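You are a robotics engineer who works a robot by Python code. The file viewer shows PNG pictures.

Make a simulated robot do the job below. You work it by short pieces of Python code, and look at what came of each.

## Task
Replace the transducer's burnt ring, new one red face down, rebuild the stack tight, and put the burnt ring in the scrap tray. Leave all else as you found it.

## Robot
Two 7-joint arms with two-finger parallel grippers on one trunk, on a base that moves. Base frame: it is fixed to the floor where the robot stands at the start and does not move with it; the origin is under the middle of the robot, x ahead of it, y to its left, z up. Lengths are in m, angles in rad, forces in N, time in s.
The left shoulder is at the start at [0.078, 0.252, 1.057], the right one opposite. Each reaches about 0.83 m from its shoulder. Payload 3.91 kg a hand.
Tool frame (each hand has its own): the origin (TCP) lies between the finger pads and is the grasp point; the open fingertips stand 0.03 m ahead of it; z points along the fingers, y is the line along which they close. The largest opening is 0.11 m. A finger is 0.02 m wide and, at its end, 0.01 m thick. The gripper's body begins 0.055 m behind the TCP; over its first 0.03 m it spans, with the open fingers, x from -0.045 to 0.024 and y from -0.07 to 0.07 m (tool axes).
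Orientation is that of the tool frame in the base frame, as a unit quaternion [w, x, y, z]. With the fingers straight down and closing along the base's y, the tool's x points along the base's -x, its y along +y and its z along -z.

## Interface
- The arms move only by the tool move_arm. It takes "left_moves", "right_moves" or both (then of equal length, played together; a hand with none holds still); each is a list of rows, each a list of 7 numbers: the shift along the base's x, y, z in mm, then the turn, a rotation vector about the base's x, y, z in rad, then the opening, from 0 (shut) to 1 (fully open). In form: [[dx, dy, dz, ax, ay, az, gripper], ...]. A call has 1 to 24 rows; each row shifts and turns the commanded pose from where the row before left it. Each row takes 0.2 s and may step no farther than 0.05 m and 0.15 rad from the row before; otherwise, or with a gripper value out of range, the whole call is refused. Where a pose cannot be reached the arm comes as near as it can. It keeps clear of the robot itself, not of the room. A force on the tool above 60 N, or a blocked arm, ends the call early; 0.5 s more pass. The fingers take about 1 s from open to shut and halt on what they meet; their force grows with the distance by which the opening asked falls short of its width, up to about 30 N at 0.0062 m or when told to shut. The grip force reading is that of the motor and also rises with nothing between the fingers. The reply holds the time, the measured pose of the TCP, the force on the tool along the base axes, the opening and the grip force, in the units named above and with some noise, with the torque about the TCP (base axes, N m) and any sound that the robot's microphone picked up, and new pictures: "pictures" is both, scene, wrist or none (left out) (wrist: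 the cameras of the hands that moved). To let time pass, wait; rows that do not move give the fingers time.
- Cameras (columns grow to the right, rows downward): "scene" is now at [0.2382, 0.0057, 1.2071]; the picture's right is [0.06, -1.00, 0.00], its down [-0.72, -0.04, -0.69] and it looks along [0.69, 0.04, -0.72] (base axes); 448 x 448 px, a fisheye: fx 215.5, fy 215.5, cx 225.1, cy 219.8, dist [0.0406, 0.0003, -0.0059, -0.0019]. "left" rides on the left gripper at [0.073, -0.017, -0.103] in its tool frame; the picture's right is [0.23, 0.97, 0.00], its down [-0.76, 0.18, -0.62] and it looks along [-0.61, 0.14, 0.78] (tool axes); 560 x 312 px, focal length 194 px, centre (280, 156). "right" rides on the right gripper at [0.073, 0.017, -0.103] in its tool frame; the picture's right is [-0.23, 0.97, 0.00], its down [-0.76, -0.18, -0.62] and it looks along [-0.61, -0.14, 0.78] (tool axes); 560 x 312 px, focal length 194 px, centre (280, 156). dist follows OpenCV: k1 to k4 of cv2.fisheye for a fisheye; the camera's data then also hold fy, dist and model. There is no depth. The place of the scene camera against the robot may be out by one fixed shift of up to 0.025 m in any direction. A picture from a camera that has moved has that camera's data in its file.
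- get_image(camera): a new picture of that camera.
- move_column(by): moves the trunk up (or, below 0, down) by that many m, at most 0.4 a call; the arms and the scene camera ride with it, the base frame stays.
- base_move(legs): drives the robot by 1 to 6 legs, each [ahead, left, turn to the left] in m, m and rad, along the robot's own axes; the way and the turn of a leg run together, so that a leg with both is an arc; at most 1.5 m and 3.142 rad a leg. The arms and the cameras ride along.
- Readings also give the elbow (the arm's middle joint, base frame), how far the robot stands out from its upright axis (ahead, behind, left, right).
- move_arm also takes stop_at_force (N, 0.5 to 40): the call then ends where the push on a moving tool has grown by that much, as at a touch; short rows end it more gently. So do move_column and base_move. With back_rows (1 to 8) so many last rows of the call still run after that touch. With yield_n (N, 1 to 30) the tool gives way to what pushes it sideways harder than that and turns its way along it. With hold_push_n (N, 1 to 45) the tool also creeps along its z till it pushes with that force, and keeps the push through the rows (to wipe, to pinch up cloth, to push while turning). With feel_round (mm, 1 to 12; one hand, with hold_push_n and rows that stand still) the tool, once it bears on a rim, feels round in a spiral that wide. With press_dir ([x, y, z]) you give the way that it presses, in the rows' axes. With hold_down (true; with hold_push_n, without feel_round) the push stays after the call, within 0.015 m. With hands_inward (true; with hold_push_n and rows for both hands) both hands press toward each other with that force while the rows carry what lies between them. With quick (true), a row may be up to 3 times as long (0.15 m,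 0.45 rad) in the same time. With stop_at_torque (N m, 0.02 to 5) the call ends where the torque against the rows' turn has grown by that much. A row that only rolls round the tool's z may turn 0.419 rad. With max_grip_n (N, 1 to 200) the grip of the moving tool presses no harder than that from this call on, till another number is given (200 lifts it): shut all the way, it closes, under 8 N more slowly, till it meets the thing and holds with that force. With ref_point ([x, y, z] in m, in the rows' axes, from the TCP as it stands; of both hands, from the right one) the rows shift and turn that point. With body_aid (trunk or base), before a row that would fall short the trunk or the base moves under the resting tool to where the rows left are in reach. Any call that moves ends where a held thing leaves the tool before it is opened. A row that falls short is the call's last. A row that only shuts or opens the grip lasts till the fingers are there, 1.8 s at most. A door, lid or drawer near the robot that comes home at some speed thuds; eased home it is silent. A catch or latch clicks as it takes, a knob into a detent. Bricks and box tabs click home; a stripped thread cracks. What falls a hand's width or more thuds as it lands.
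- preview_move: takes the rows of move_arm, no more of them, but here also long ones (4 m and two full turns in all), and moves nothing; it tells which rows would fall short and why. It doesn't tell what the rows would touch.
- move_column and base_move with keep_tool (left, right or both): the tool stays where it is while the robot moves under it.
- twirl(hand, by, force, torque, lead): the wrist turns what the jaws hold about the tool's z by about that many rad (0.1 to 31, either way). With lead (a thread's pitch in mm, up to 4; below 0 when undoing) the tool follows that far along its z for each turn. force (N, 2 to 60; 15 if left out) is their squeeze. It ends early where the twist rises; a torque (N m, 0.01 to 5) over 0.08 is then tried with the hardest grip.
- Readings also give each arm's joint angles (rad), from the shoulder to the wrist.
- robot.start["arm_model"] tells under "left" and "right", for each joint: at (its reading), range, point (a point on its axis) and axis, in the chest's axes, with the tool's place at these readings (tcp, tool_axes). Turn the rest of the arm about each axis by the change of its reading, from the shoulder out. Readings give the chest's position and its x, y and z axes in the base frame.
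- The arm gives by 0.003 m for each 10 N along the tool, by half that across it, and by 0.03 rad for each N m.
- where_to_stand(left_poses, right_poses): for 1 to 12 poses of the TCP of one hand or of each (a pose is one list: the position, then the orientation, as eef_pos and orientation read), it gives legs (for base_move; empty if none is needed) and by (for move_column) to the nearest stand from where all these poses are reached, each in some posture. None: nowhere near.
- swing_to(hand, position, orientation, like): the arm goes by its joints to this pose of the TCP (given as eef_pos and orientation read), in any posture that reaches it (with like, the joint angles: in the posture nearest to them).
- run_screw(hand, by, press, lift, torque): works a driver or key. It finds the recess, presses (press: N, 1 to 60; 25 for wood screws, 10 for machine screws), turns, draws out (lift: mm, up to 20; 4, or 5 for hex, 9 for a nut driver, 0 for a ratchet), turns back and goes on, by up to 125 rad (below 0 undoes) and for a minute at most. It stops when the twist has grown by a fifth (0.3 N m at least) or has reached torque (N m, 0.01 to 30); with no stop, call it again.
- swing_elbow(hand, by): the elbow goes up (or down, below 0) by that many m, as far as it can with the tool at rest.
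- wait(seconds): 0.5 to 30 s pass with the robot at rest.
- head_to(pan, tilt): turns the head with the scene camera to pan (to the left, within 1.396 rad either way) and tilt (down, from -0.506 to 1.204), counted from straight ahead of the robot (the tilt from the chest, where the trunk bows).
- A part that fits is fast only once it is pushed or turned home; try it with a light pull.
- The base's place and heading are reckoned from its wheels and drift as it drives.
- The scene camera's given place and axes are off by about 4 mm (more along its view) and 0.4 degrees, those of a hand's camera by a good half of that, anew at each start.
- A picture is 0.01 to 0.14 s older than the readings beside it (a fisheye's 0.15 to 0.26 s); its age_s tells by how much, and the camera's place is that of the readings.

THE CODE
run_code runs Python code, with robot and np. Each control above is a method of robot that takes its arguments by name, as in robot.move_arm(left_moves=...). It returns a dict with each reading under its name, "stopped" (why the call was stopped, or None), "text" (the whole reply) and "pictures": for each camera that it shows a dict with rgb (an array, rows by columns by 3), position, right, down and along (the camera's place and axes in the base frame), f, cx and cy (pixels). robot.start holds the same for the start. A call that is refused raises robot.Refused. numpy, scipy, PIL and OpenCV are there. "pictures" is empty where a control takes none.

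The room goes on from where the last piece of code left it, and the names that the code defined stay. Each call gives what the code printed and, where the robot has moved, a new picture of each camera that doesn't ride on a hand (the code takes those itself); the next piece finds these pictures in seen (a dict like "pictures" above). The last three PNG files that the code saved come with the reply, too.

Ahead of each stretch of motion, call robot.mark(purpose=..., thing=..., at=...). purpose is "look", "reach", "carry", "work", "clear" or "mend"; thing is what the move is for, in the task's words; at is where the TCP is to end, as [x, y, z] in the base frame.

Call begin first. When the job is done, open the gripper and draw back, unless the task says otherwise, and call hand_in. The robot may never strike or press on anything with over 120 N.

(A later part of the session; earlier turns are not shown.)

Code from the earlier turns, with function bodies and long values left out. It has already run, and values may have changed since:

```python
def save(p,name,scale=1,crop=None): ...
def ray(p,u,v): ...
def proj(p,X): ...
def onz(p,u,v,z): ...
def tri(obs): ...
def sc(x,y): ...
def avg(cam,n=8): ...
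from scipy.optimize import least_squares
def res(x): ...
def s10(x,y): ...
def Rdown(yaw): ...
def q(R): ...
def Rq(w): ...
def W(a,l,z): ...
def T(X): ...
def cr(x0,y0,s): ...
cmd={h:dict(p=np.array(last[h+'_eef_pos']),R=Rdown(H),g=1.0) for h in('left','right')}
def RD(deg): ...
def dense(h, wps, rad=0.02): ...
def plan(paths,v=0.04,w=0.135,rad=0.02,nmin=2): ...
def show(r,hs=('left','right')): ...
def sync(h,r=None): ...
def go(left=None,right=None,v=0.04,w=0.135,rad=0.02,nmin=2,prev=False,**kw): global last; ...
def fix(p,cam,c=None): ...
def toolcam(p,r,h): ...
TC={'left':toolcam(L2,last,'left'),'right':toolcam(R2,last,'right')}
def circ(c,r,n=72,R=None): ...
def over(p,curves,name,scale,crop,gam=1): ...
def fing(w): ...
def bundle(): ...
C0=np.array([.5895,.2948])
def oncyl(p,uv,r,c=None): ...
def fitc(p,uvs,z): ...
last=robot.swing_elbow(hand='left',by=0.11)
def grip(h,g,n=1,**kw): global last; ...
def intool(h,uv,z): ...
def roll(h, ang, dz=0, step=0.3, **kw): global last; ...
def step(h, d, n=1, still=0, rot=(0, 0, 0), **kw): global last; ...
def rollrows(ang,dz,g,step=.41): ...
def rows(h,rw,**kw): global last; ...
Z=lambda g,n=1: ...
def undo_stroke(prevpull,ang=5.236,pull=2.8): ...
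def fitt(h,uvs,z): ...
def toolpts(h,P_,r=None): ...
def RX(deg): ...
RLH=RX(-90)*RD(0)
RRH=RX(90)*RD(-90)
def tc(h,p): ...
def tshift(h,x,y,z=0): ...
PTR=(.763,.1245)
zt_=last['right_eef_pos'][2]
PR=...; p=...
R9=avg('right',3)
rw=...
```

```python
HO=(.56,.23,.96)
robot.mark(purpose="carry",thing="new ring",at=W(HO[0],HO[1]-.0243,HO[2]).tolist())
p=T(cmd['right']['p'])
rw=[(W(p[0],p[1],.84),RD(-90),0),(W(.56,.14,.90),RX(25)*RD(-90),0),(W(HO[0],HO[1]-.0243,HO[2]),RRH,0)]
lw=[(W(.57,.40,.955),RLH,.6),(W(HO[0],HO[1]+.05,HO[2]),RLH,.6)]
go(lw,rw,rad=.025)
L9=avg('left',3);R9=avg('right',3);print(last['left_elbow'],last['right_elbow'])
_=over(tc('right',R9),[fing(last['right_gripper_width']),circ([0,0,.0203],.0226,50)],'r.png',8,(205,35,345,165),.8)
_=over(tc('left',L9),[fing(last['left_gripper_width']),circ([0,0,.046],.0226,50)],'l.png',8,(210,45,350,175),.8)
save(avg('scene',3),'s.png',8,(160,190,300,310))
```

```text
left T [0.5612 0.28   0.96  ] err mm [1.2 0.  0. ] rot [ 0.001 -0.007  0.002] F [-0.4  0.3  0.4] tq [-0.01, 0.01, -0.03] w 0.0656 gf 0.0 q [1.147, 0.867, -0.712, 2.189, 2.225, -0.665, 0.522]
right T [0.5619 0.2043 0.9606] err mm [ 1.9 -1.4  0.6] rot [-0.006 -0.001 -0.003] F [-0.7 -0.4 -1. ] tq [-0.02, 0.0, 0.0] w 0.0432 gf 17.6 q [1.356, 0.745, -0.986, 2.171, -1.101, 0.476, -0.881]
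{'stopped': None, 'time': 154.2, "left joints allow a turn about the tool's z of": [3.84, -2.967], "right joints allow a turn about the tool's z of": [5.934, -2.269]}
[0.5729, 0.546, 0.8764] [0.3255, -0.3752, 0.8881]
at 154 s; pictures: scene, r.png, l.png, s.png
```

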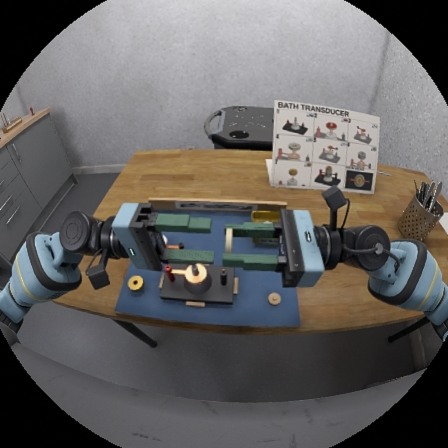

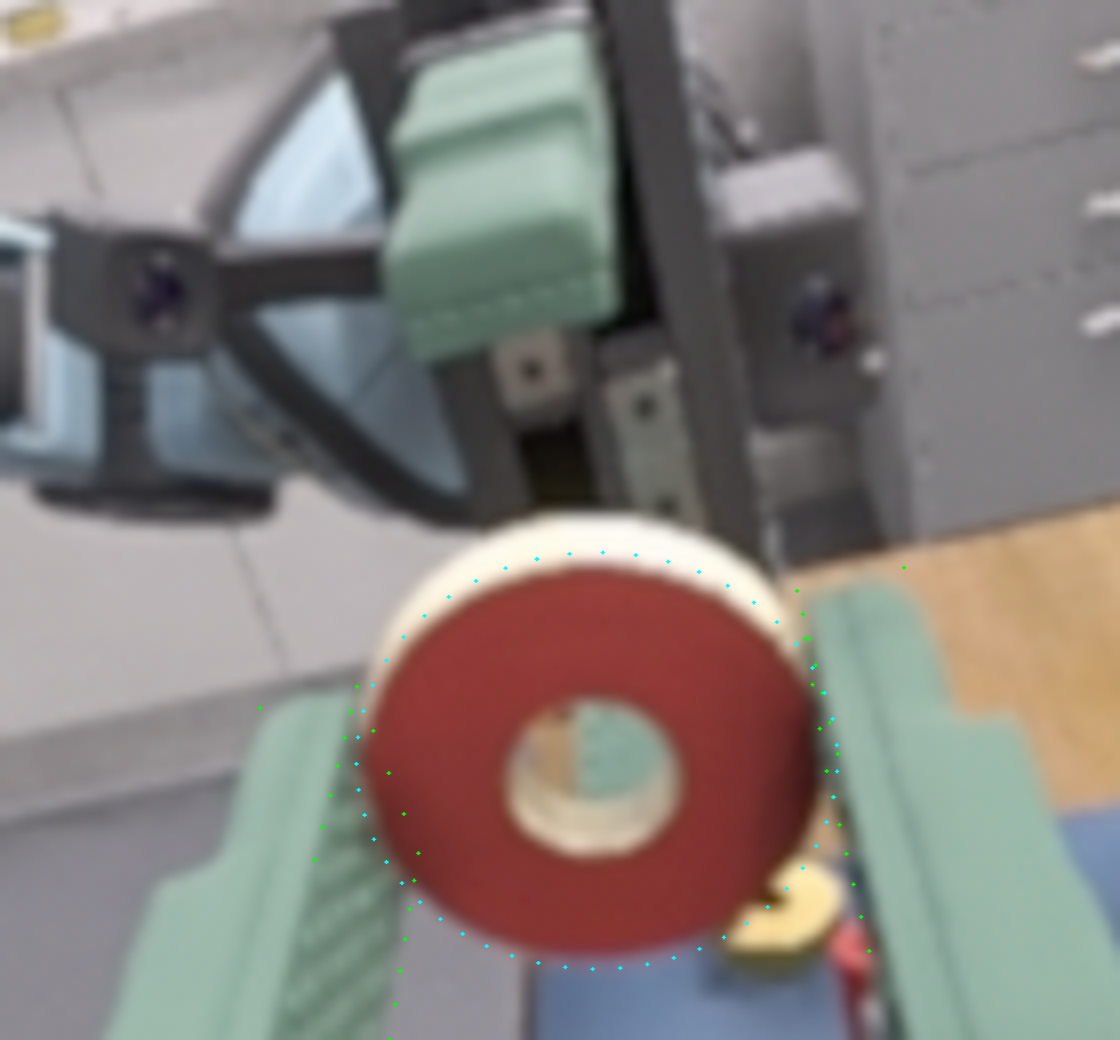

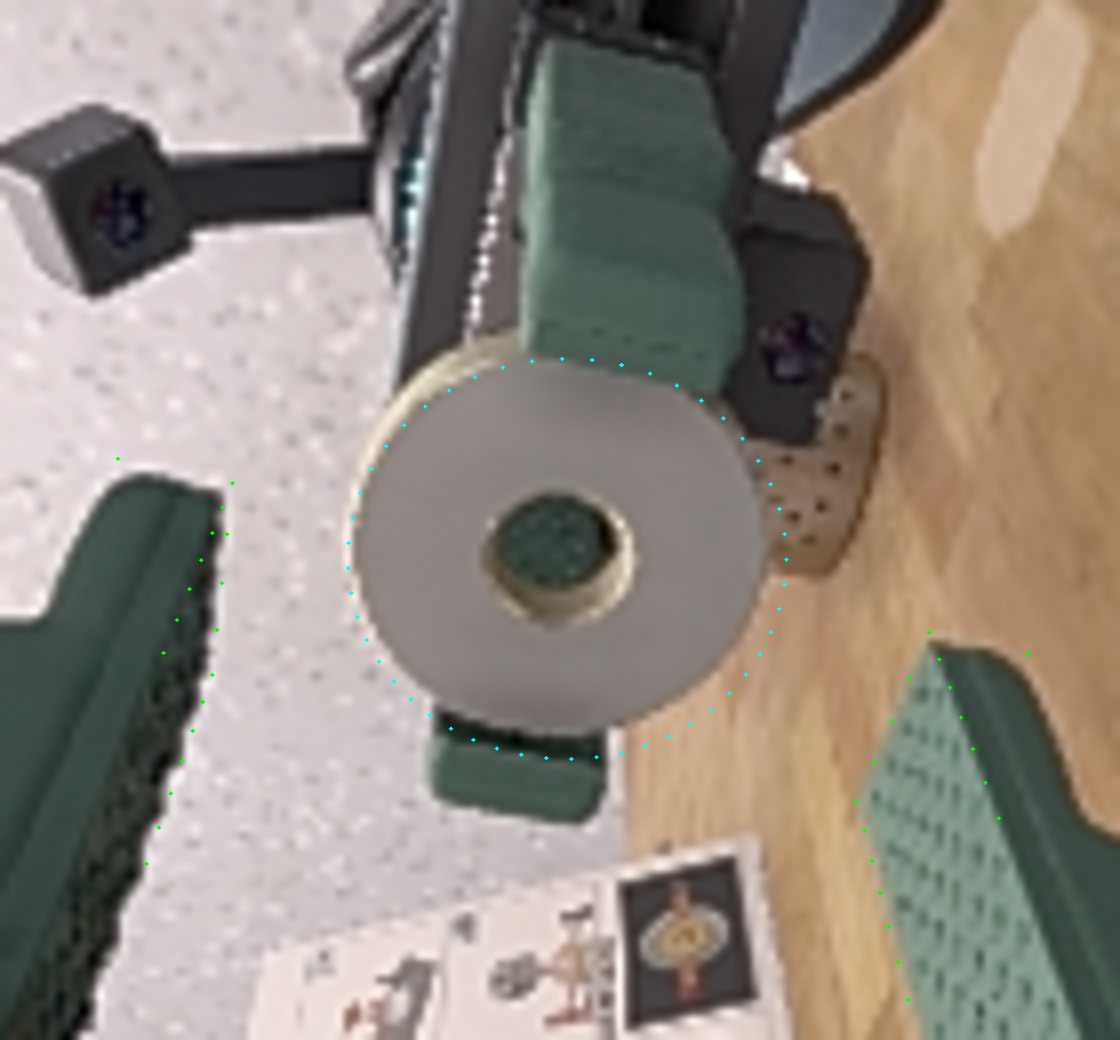

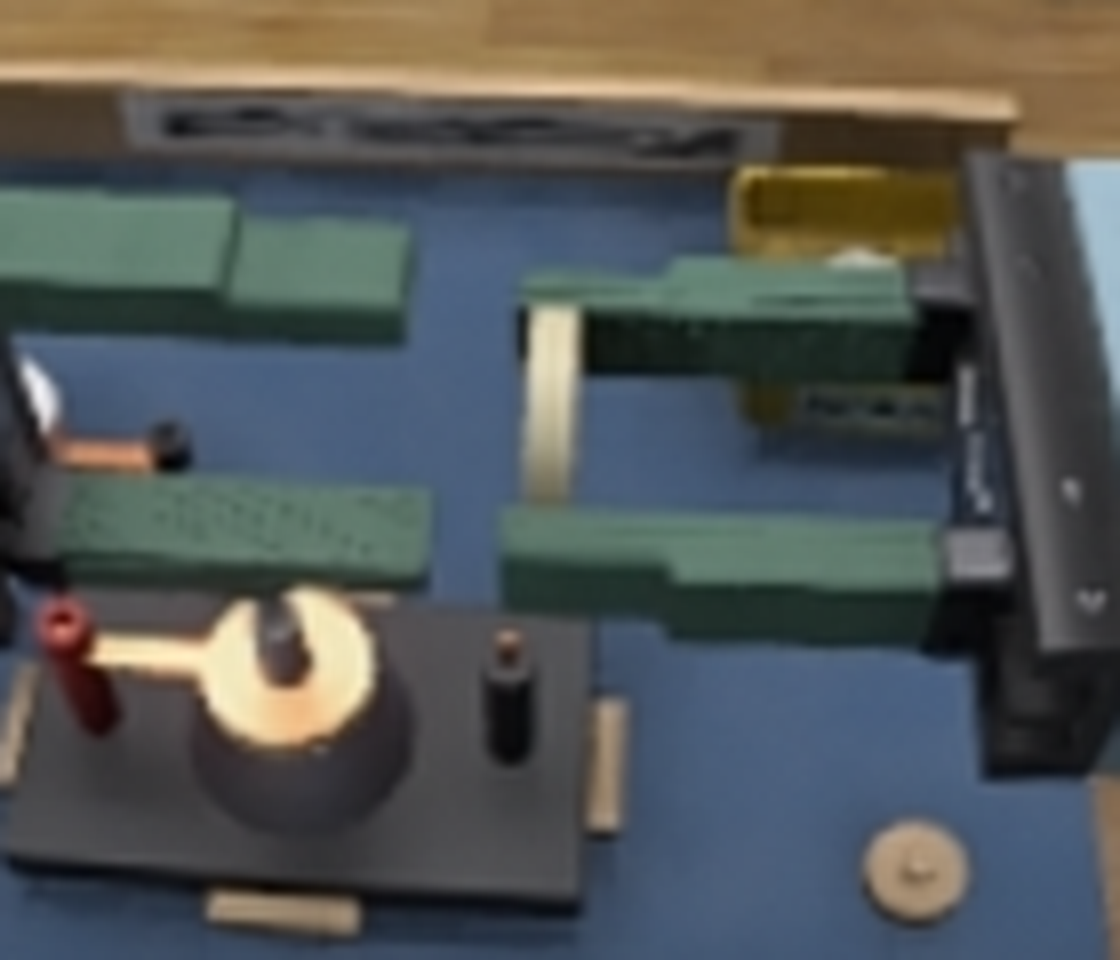

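```python
f=cr(210,45,8)
print(intool('left',f(558,556),.048),fitt('left',[f(*x) for x in[(360,545),(560,733),(768,545),(430,403),(700,682),(420,682)]],.048))
e=intool('left',f(558,556),.048)
robot.mark(purpose="reach",thing="new ring",at=W(HO[0],HO[1]+.025,HO[2]).tolist())
go([(tshift('left',e[0],e[1],.025),None,.5)],v=.015)
L9=avg('left',3);R9=avg('right',3)
_=over(tc('right',R9),[fing(last['right_gripper_width']),circ([0,0,.0203],.0226,50)],'r.png',8,(205,35,345,165),.8)
_=over(tc('left',L9),[fing(last['left_gripper_width']),circ([0,0,.023],.0226,50),circ([0,0,.023],.008,20)],'l.png',8,(210,45,350,175),.8)
save(avg('scene',3),'s.png',12,(190,205,270,285))
```

```text
[ 0.001  -0.0012  0.048 ] (array([ 0.0006, -0.0006]), 0.0212, 0.00015)
left T [0.5591 0.2544 0.9609] err mm [ 0.1 -0.6 -0.3] rot [-0.    -0.007  0.003] F [ 0.9 -0.1  0.7] tq [-0.02, 0.01, -0.02] w 0.057 gf 0.1 q [1.203, 0.815, -0.785, 2.192, 2.138, -0.613, 0.595]
{'stopped': None, 'time': 155.2, "left joints allow a turn about the tool's z of": [3.84, -2.967]}
at 155 s; pictures: scene, r.png, l.png, s.png
```

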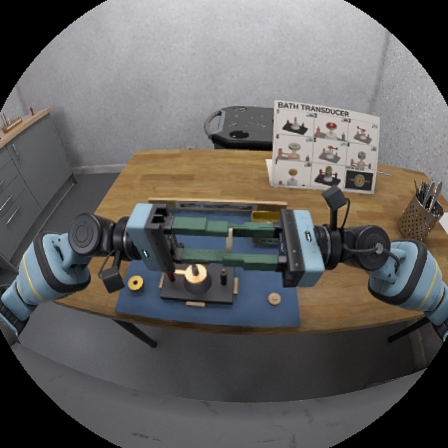

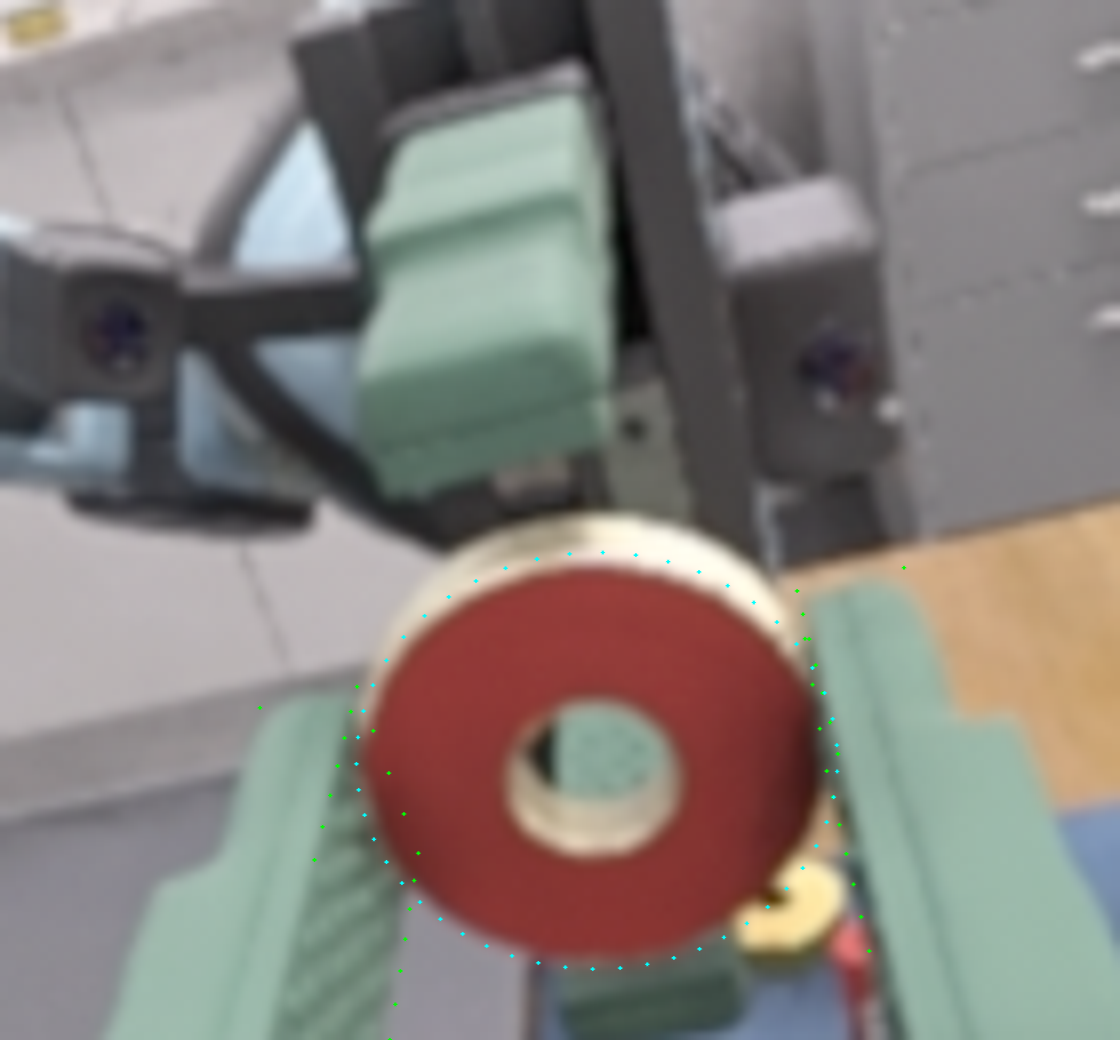

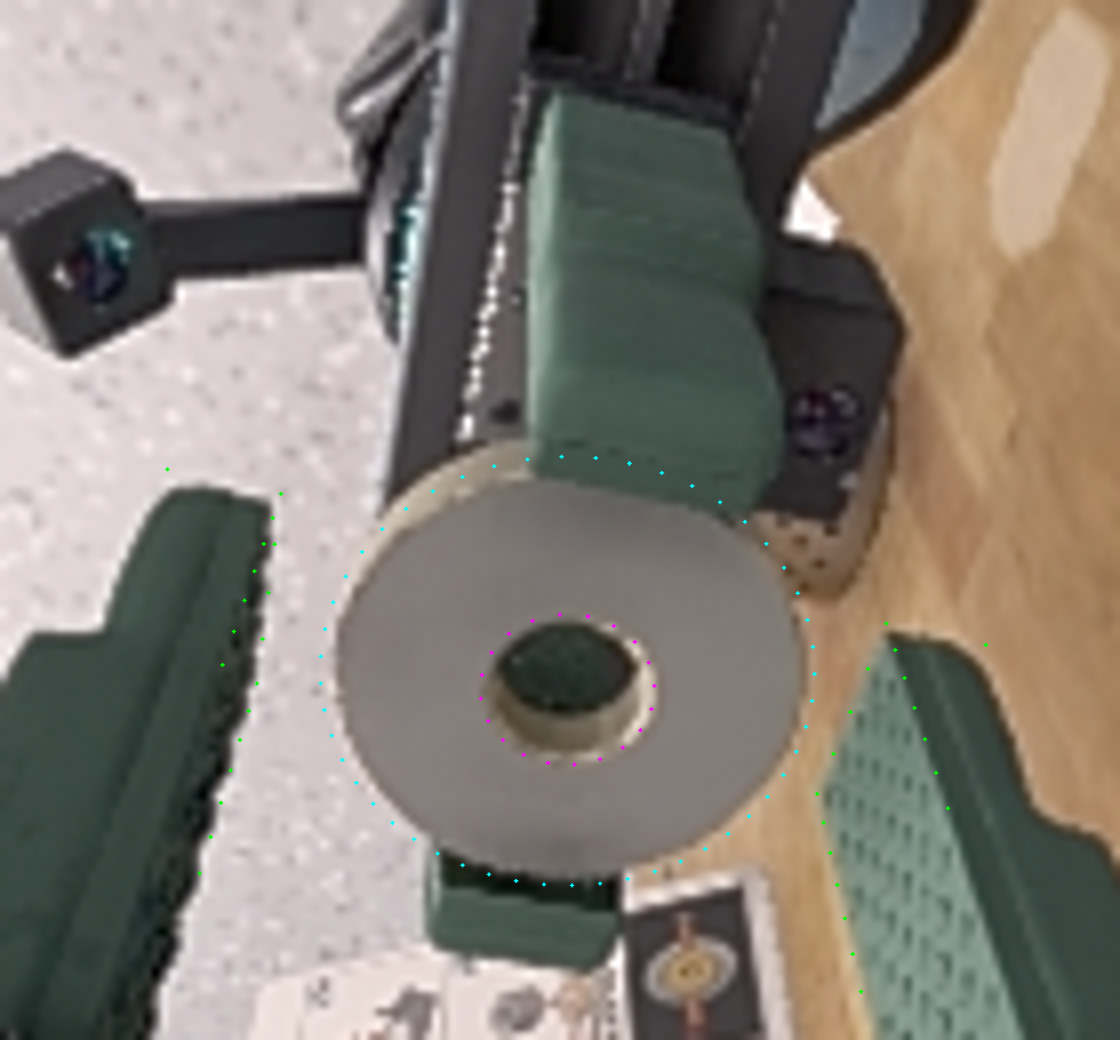

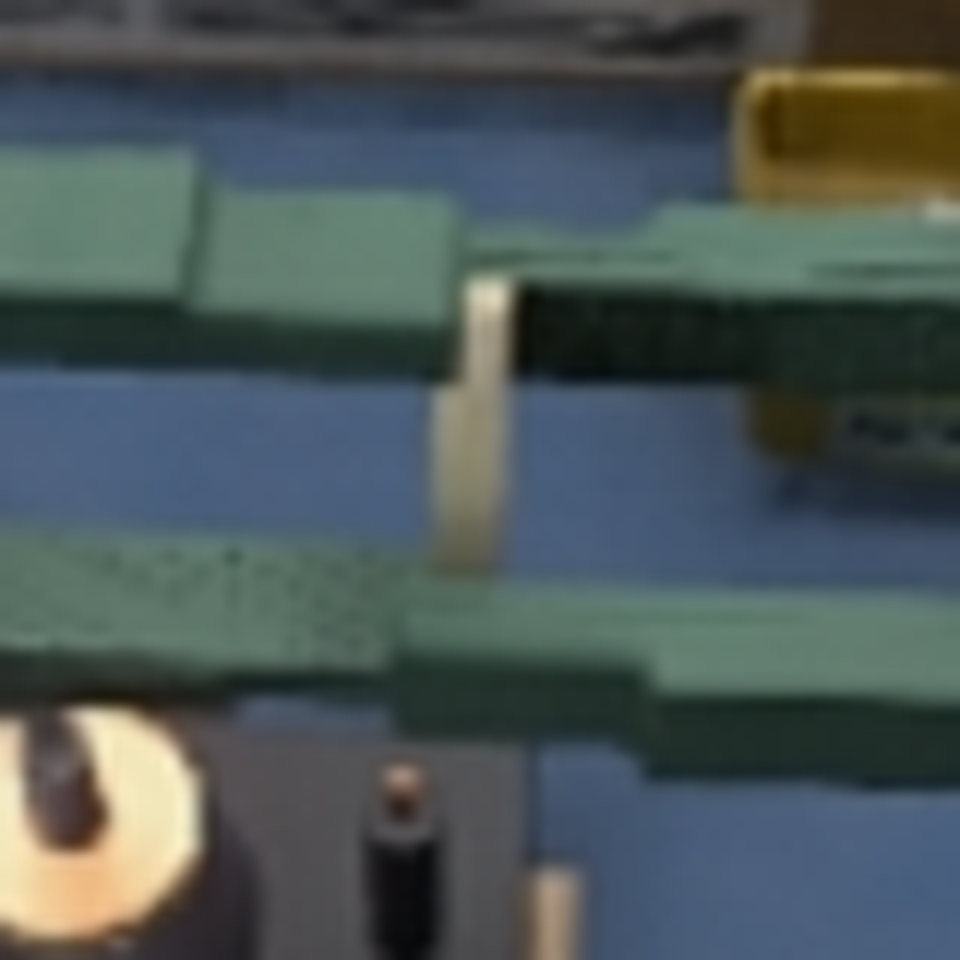

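```python
def solve_edges(cam,uvs_plus,uvs_minus,w):
    t=fix(TC[cam],cam)
    def res(x):
        r=[]
        for s,uvs in((1,uvs_plus),(-1,uvs_minus)):
            for uv in uvs:r.append(onz(t,*uv,x[1])[0]-(x[0]+s*w/2))
        return np.array(r)*1e3
    o=least_squares(res,[0,.025],x_scale=1e-3);return o.x,o.fun
f=cr(205,35,8)
print(solve_edges('right',[f(400,502),f(600,443)],[f(565,1000),f(730,965)],.057))
S9=fix(avg('scene',3),'scene');print(T(S9['position']))
f=cr(190,205,12)
print('left tip',T(onz(S9,*f(458,375),.989)),'ring faces',T(onz(S9,*f(432,400),.981)),T(onz(S9,*f(512,400),.981)),'right tip',T(onz(S9,*f(398,600),.969)))
print('before',T(onz(S9,*cr(160,190,8)(406,338),.993)))
```

```text
(array([0.0009, 0.0235]), array([-0.5152,  0.5031, -0.2838,  0.2959]))
[0.3742 0.2189 1.2046]
left tip [0.5503 0.2279 0.989 ] ring faces [0.5531 0.2309 0.981 ] [0.5536 0.2221 0.981 ] right tip [0.5343 0.2336 0.969 ]
before [0.5523 0.2505 0.993 ]
at 155 s; pictures: none, as the robot has not moved
```

```python
go([(tshift('left',-.0008,0,.003),None,.47)],v=.01)
S9=fix(avg('scene',3),'scene');save(S9,'s.png',12,(190,205,270,285))
grip('left',0,max_grip_n=22)
L9=avg('left',3);R9=avg('right',3)
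_=over(tc('right',R9),[fing(last['right_gripper_width']),circ([0,0,.0203],.0226,50)],'r.png',8,(205,35,345,165),.8)
_=over(tc('left',L9),[fing(last['left_gripper_width']),circ([0,0,.023],.0226,50),circ([0,0,.023],.008,20)],'l.png',8,(210,45,350,175),.8)
save(avg('scene',3),'s.png',12,(190,205,270,285))
```

```text
left T [0.5598 0.2519 0.9609] err mm [-0.  -0.1 -0.3] rot [ 0.001 -0.004  0.002] F [-0.6 -0.7  0.2] tq [-0.01, 0.01, 0.02] w 0.0517 gf 0.1 q [1.208, 0.808, -0.792, 2.19, 2.129, -0.607, 0.604]
{'stopped': None, 'time': 155.9, "left joints allow a turn about the tool's z of": [3.84, -2.967]}
left T [0.5603 0.2524 0.9611] err mm [ 0.5  0.4 -0.1] rot [ 0.001 -0.004  0.002] F [ 0.7  0.3 -0.9] tq [0.02, -0.01, -0.04] w 0.0432 gf 17.9 q [1.208, 0.81, -0.794, 2.19, 2.129, -0.607, 0.604]
{'stopped': None, 'time': 157.2, "left joints allow a turn about the tool's z of": [3.84, -2.967]}
meanF [ 0.0222 -0.0664 -0.1   ]
at 157 s; pictures: scene, r.png, l.png, s.png
```

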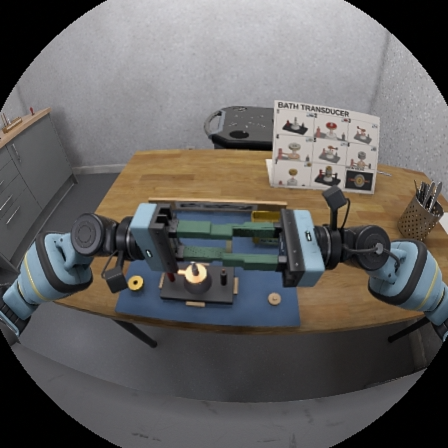

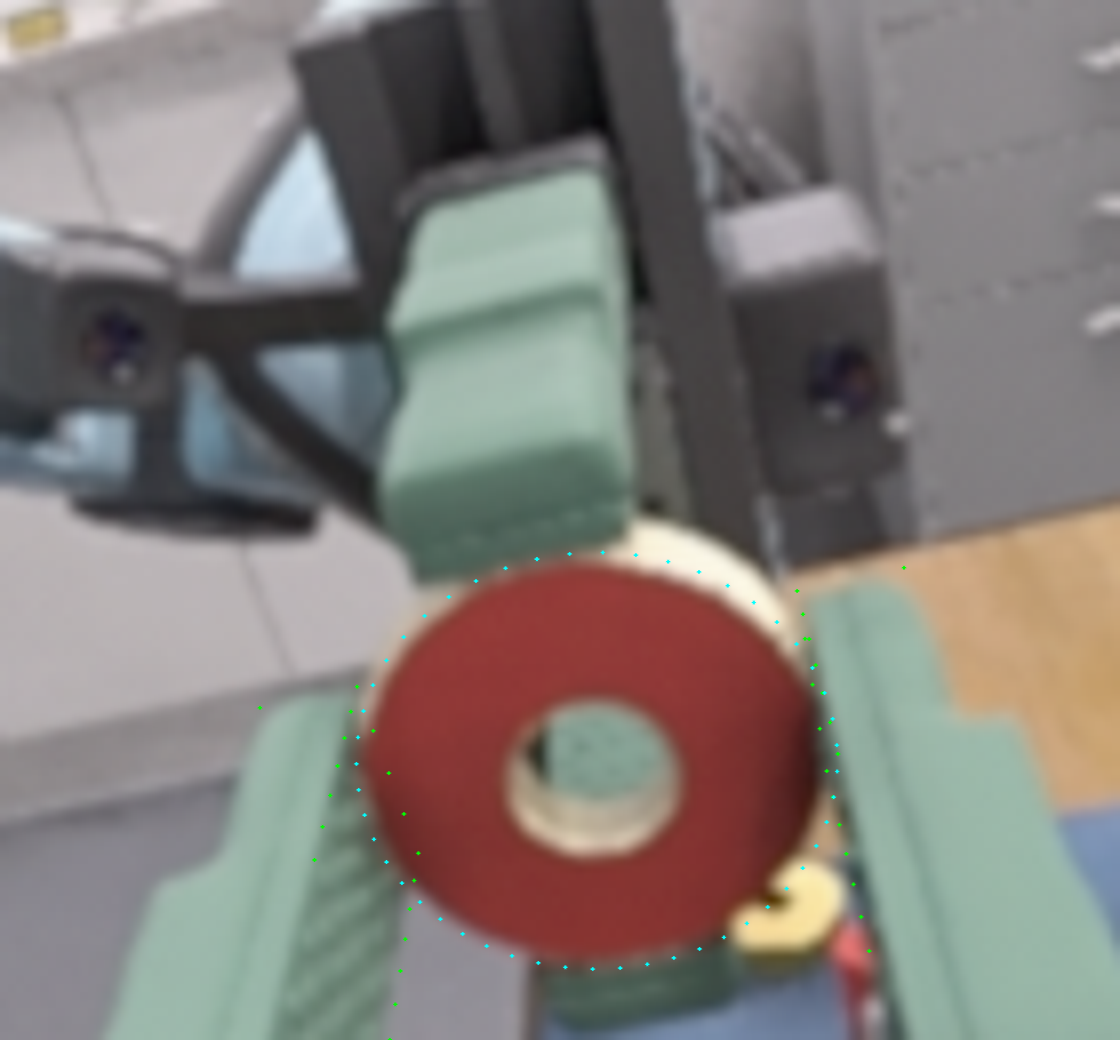

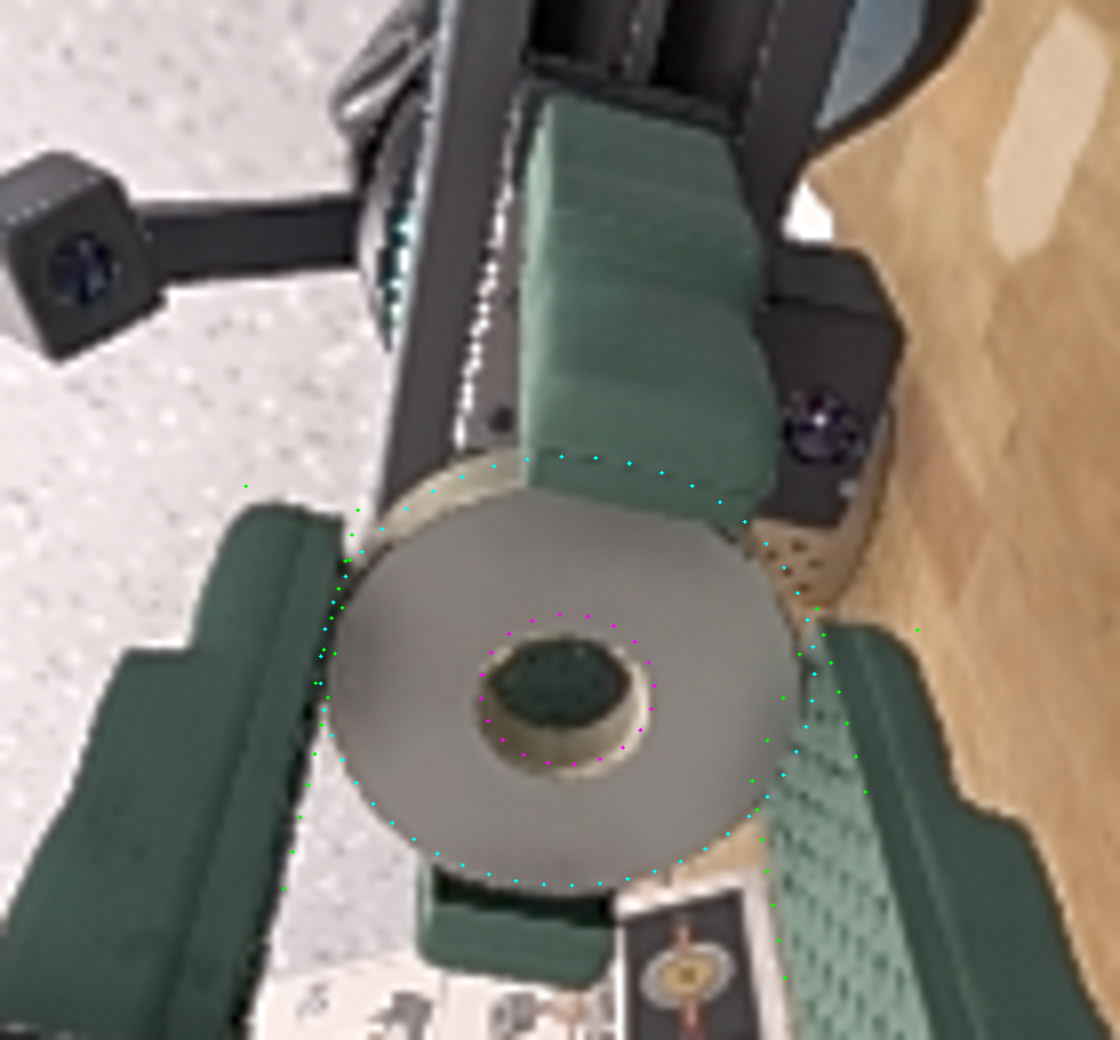

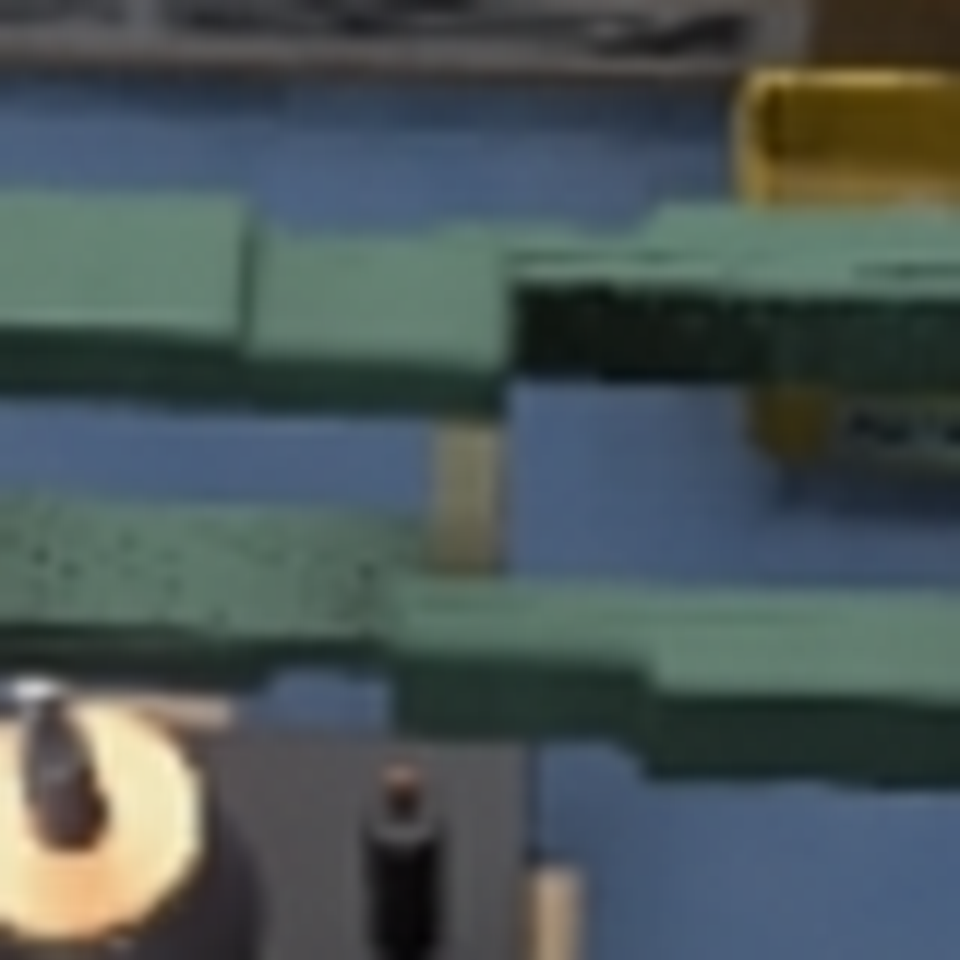

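```python
rw=[(W(.56,.16,.96),RRH,.6),(W(.57,.12,.885),RX(65)*RD(-90),.6)]
lw=[(W(.565,.275,.961),RX(-80)*RD(-5),0),(W(*C0,.93),RD(-45),0),(W(*C0,.90),RD(-45),0)]
go(lw,rw,prev=True)
robot.mark(purpose="clear",thing="new ring",at=W(.57,.12,.885).tolist())
grip('right',.6)
RING_L=avg('left',3)
robot.mark(purpose="carry",thing="new ring",at=W(*C0,.844).tolist())
go(lw,rw,rad=.02)
print(last['left_elbow'],last['right_elbow'])
L9=avg('left',3);R9=avg('right',3)
zb=last['left_eef_pos'][2]
cs=[circ([0,0,.0215],.008,20),circ([0,0,zb-.859],.0045,20),circ([0,0,zb-.8135],.0226,50)]
_=over(tc('left',L9),cs,'l.png',8,(210,45,350,175),.8)
save(R9,'r.png',7,(220,10,380,150))
```

```text
16 every row is in reach
right T [0.5593 0.2047 0.9593] err mm [-0.7 -1.  -0.7] rot [-0.007  0.002 -0.001] F [-0.2 -0.3 -0.4] tq [0.0, 0.01, 0.01] w 0.0663 gf 0.1 q [1.356, 0.747, -0.988, 2.173, -1.103, 0.476, -0.88]
{'stopped': None, 'time': 157.8, "right joints allow a turn about the tool's z of": [5.934, -2.269]}
meanF [-0.0569 -0.1139 -0.18  ]
left T [0.5899 0.2947 0.8987] err mm [ 0.4 -0.1 -1.3] rot [-0.006 -0.007 -0.005] F [-0.4  0.3 -0.1] tq [0.01, 0.01, 0.01] w 0.0432 gf 17.6 q [2.04, 0.503, -1.367, 1.993, 1.553, -1.744, 0.686]
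right T [0.5704 0.1194 0.8821] err mm [ 0.4 -0.6 -2.9] rot [-0.001  0.    -0.001] F [0.7 0.1 0.4] tq [-0.01, 0.0, -0.01] w 0.0663 gf 0.0 q [1.436, 0.974, -1.056, 2.157, -1.23, 0.75, -0.785]
{'stopped': None, 'time': 161.5, "left joints allow a turn about the tool's z of": [3.665, -2.269], "right joints allow a turn about the tool's z of": [5.411, -2.269]}
[0.6928, 0.393, 1.0354] [0.275, -0.4145, 0.9348]
at 161 s; pictures: scene, l.png, r.png
```

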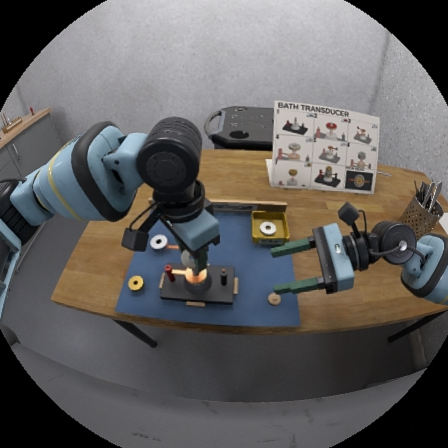

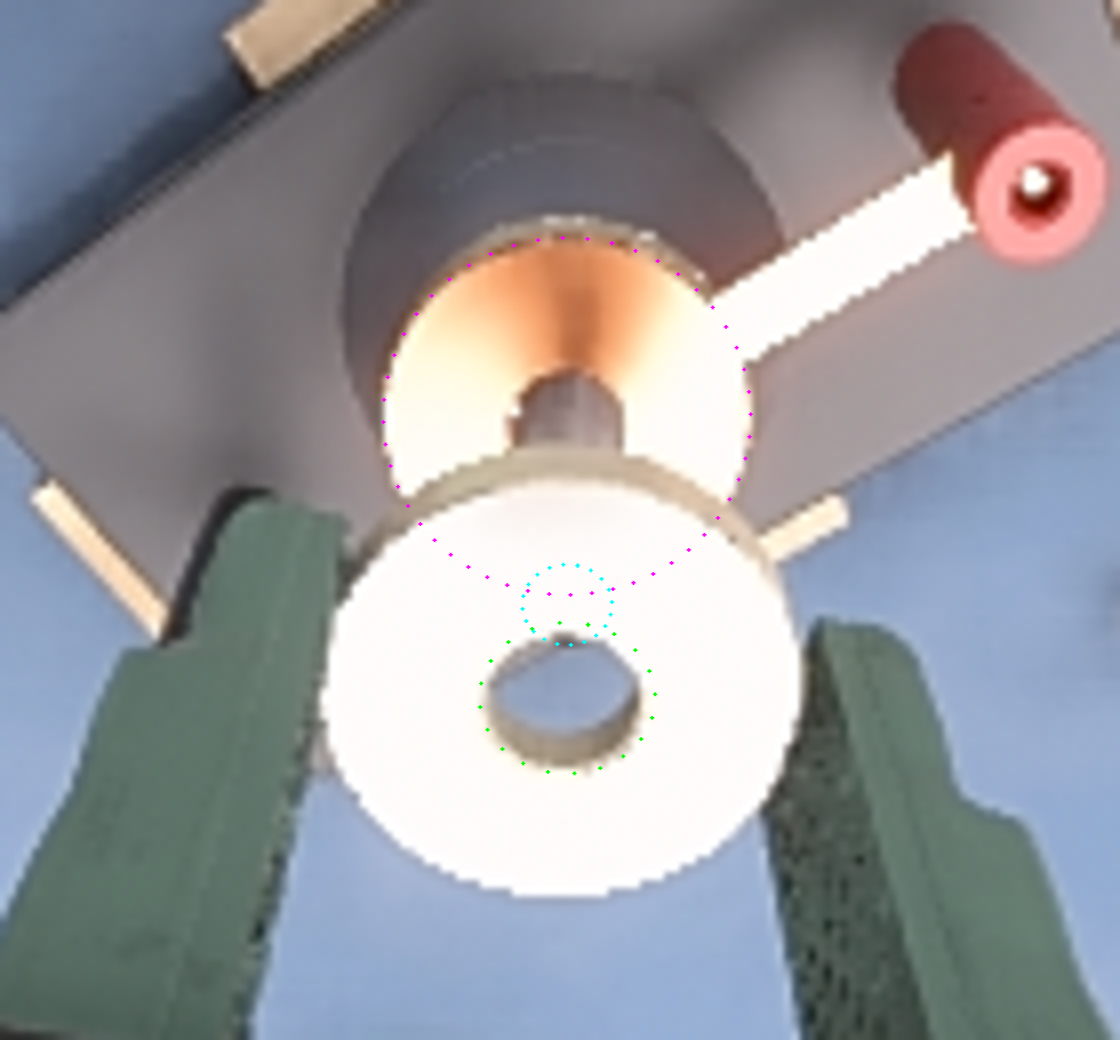

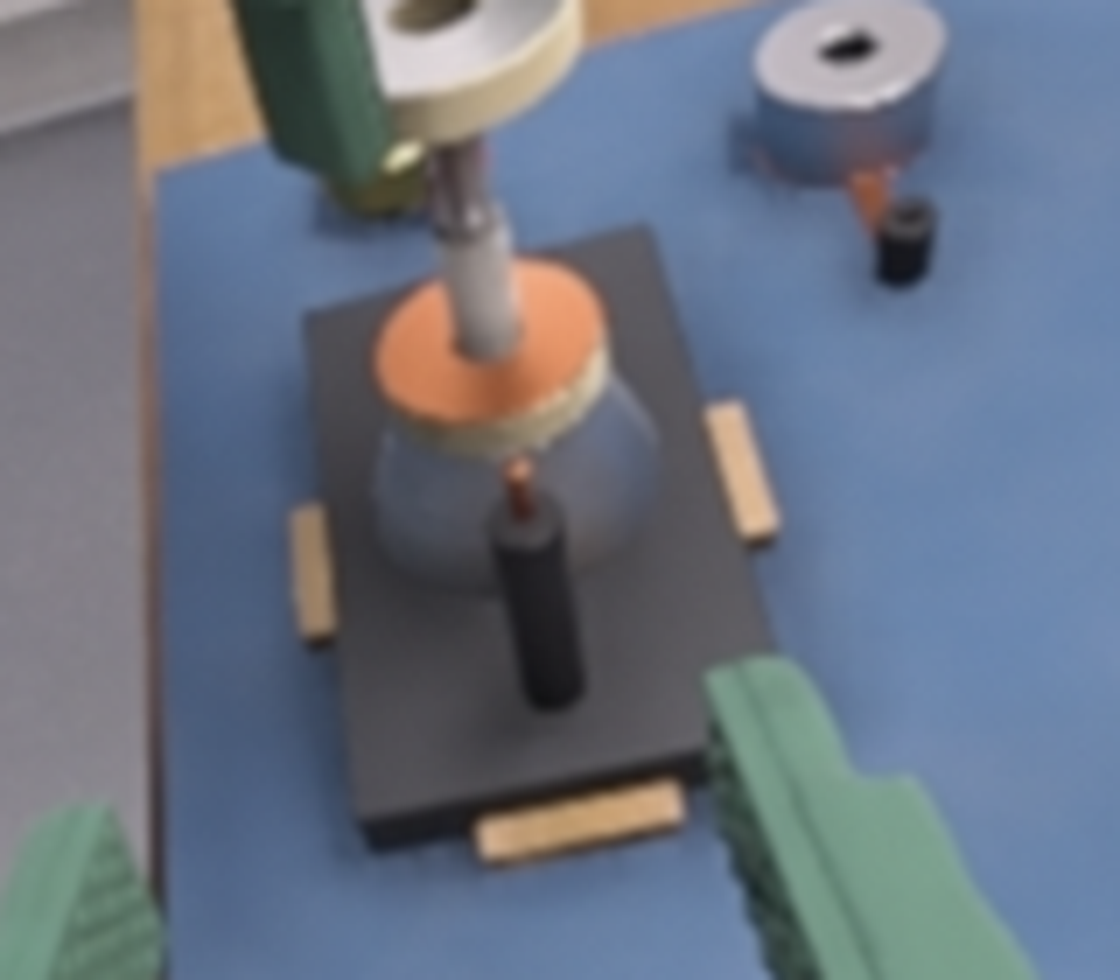

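```python
go([(tshift('left',.0004,.0002,.027),None,0)],v=.006,stop_at_force=3)
L9=avg('left',3);R9=avg('right',3)
zb=last['left_eef_pos'][2]
cs=[circ([0,0,.0215],.008,20),circ([0,0,zb-.859],.0045,20),circ([0,0,zb-.8135],.0226,50)]
_=over(tc('left',L9),cs,'l.png',10,(230,65,335,165),1.3)
save(R9,'r.png',10,(235,10,345,110))
```

```text
left T [0.5892 0.294  0.8727] err mm [-0.1 -1.2 -0.3] rot [-0.006 -0.007 -0.005] F [ 1.4 -0.1  0.5] tq [-0.01, -0.02, 0.0] w 0.0432 gf 17.9 q [1.993, 0.511, -1.396, 2.0, 1.494, -1.71, 0.679]
{'stopped': None, 'time': 163.2, "left joints allow a turn about the tool's z of": [3.665, -2.269]}
at 163 s; pictures: scene, l.png, r.png
```

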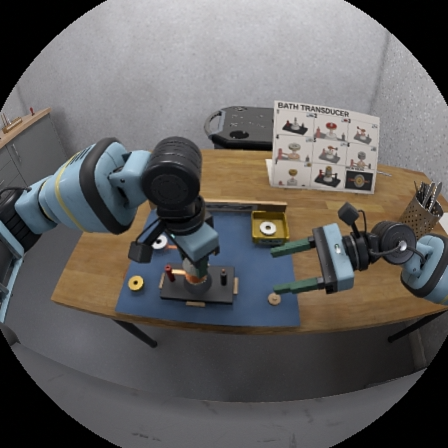

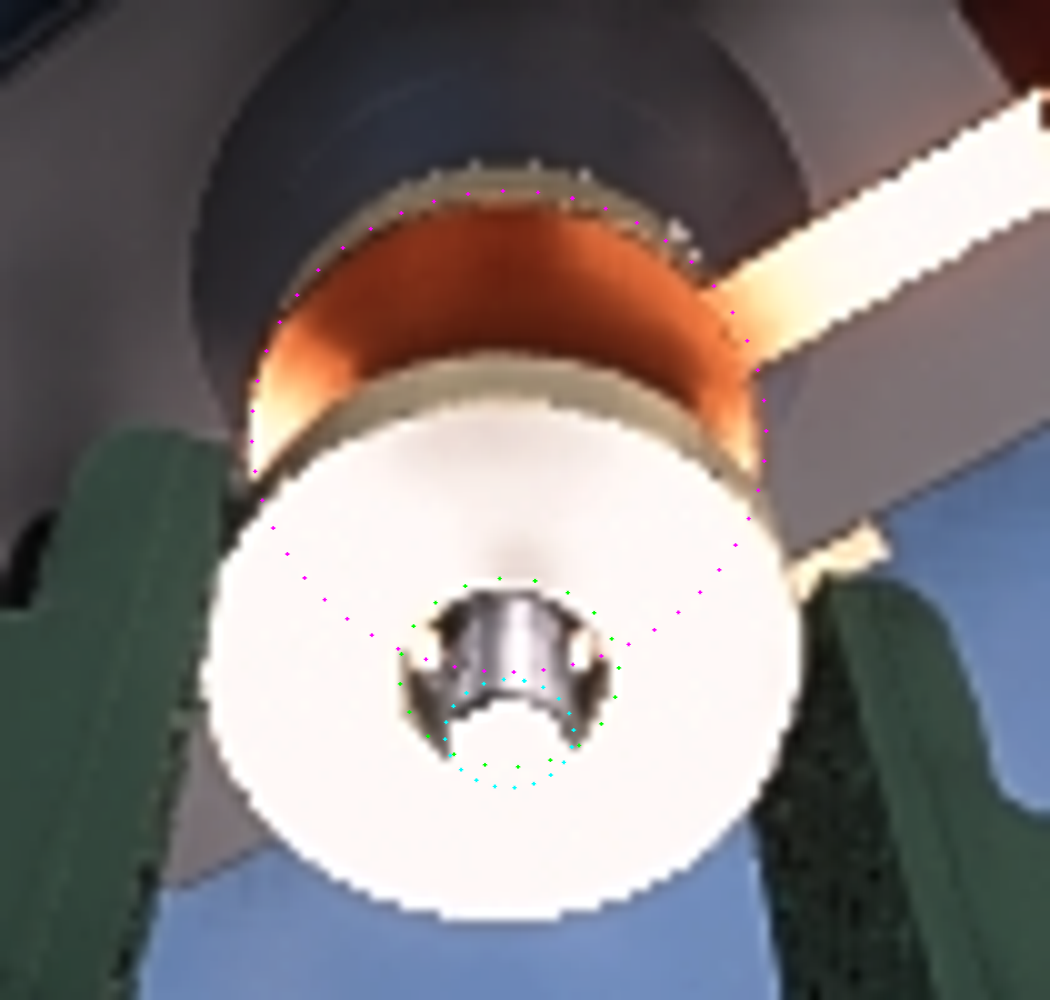

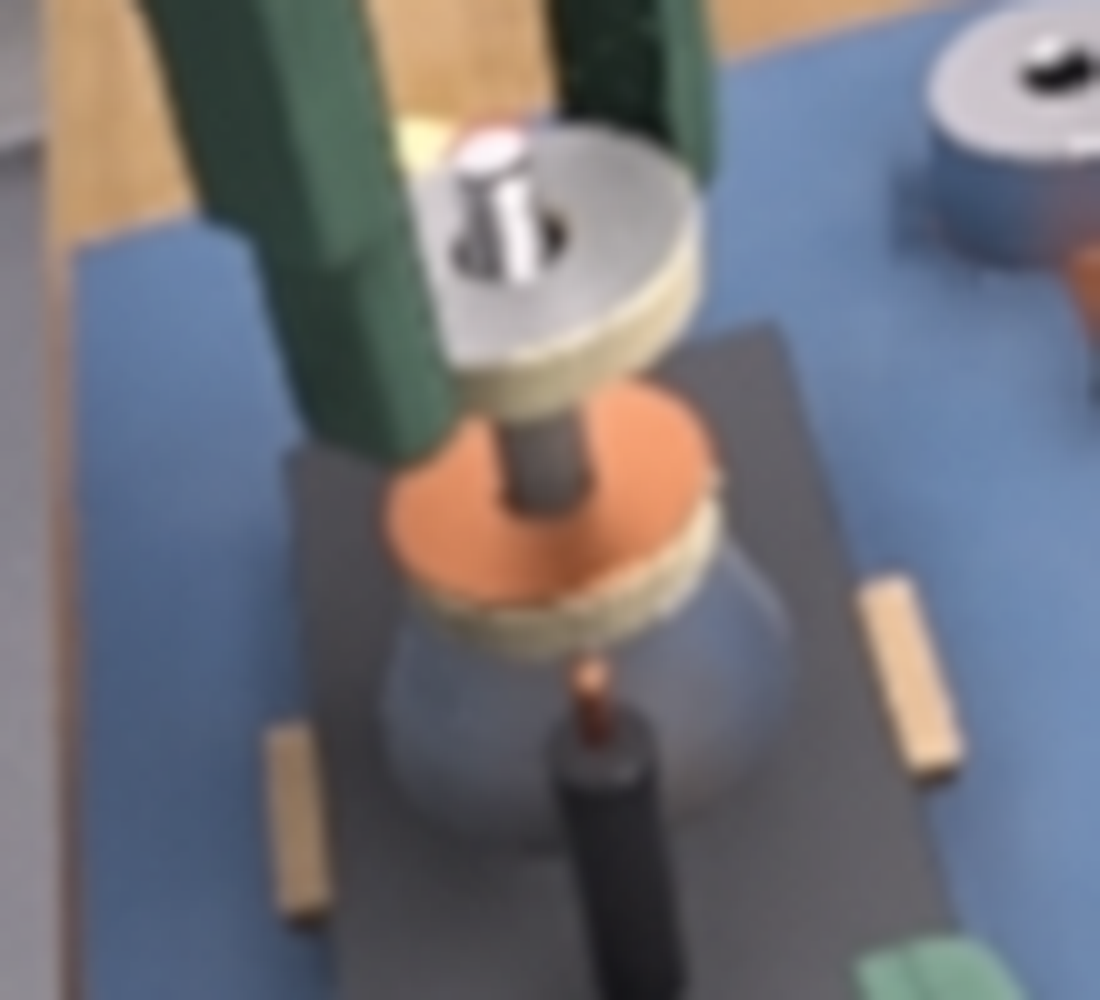

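```python
step('left',(0,0,-36),10,stop_at_force=5)
L9=avg('left',3);R9=avg('right',3)
_=over(tc('left',L9),[],'l.png',10,(230,65,335,175),1.3)
save(R9,'r.png',10,(235,10,345,110))
```

```text
left T [0.5893 0.2957 0.869 ] err mm [-0.   0.5 32. ] rot [-0.006 -0.007 -0.005] F [-0.1  1.   0.4] tq [0.04, -0.01, 0.01] w 0.0432 gf 17.4 q [1.984, 0.513, -1.4, 2.002, 1.485, -1.707, 0.677]
{'stopped': "stopped in row 3 (left hand): the force on the tool changed by as much as was asked; the commanded pose now lies on the row's line, as far along as the tool got", 'time': 164.4, "left joints allow a turn about the tool's z of": [3.665, -2.269], 'stopped in row 3 (left hand)': "the force on the tool changed by as much as was asked; the commanded pose now lies on the row's line, as far along as the tool got"}
at 164 s; pictures: scene, l.png, r.png
```

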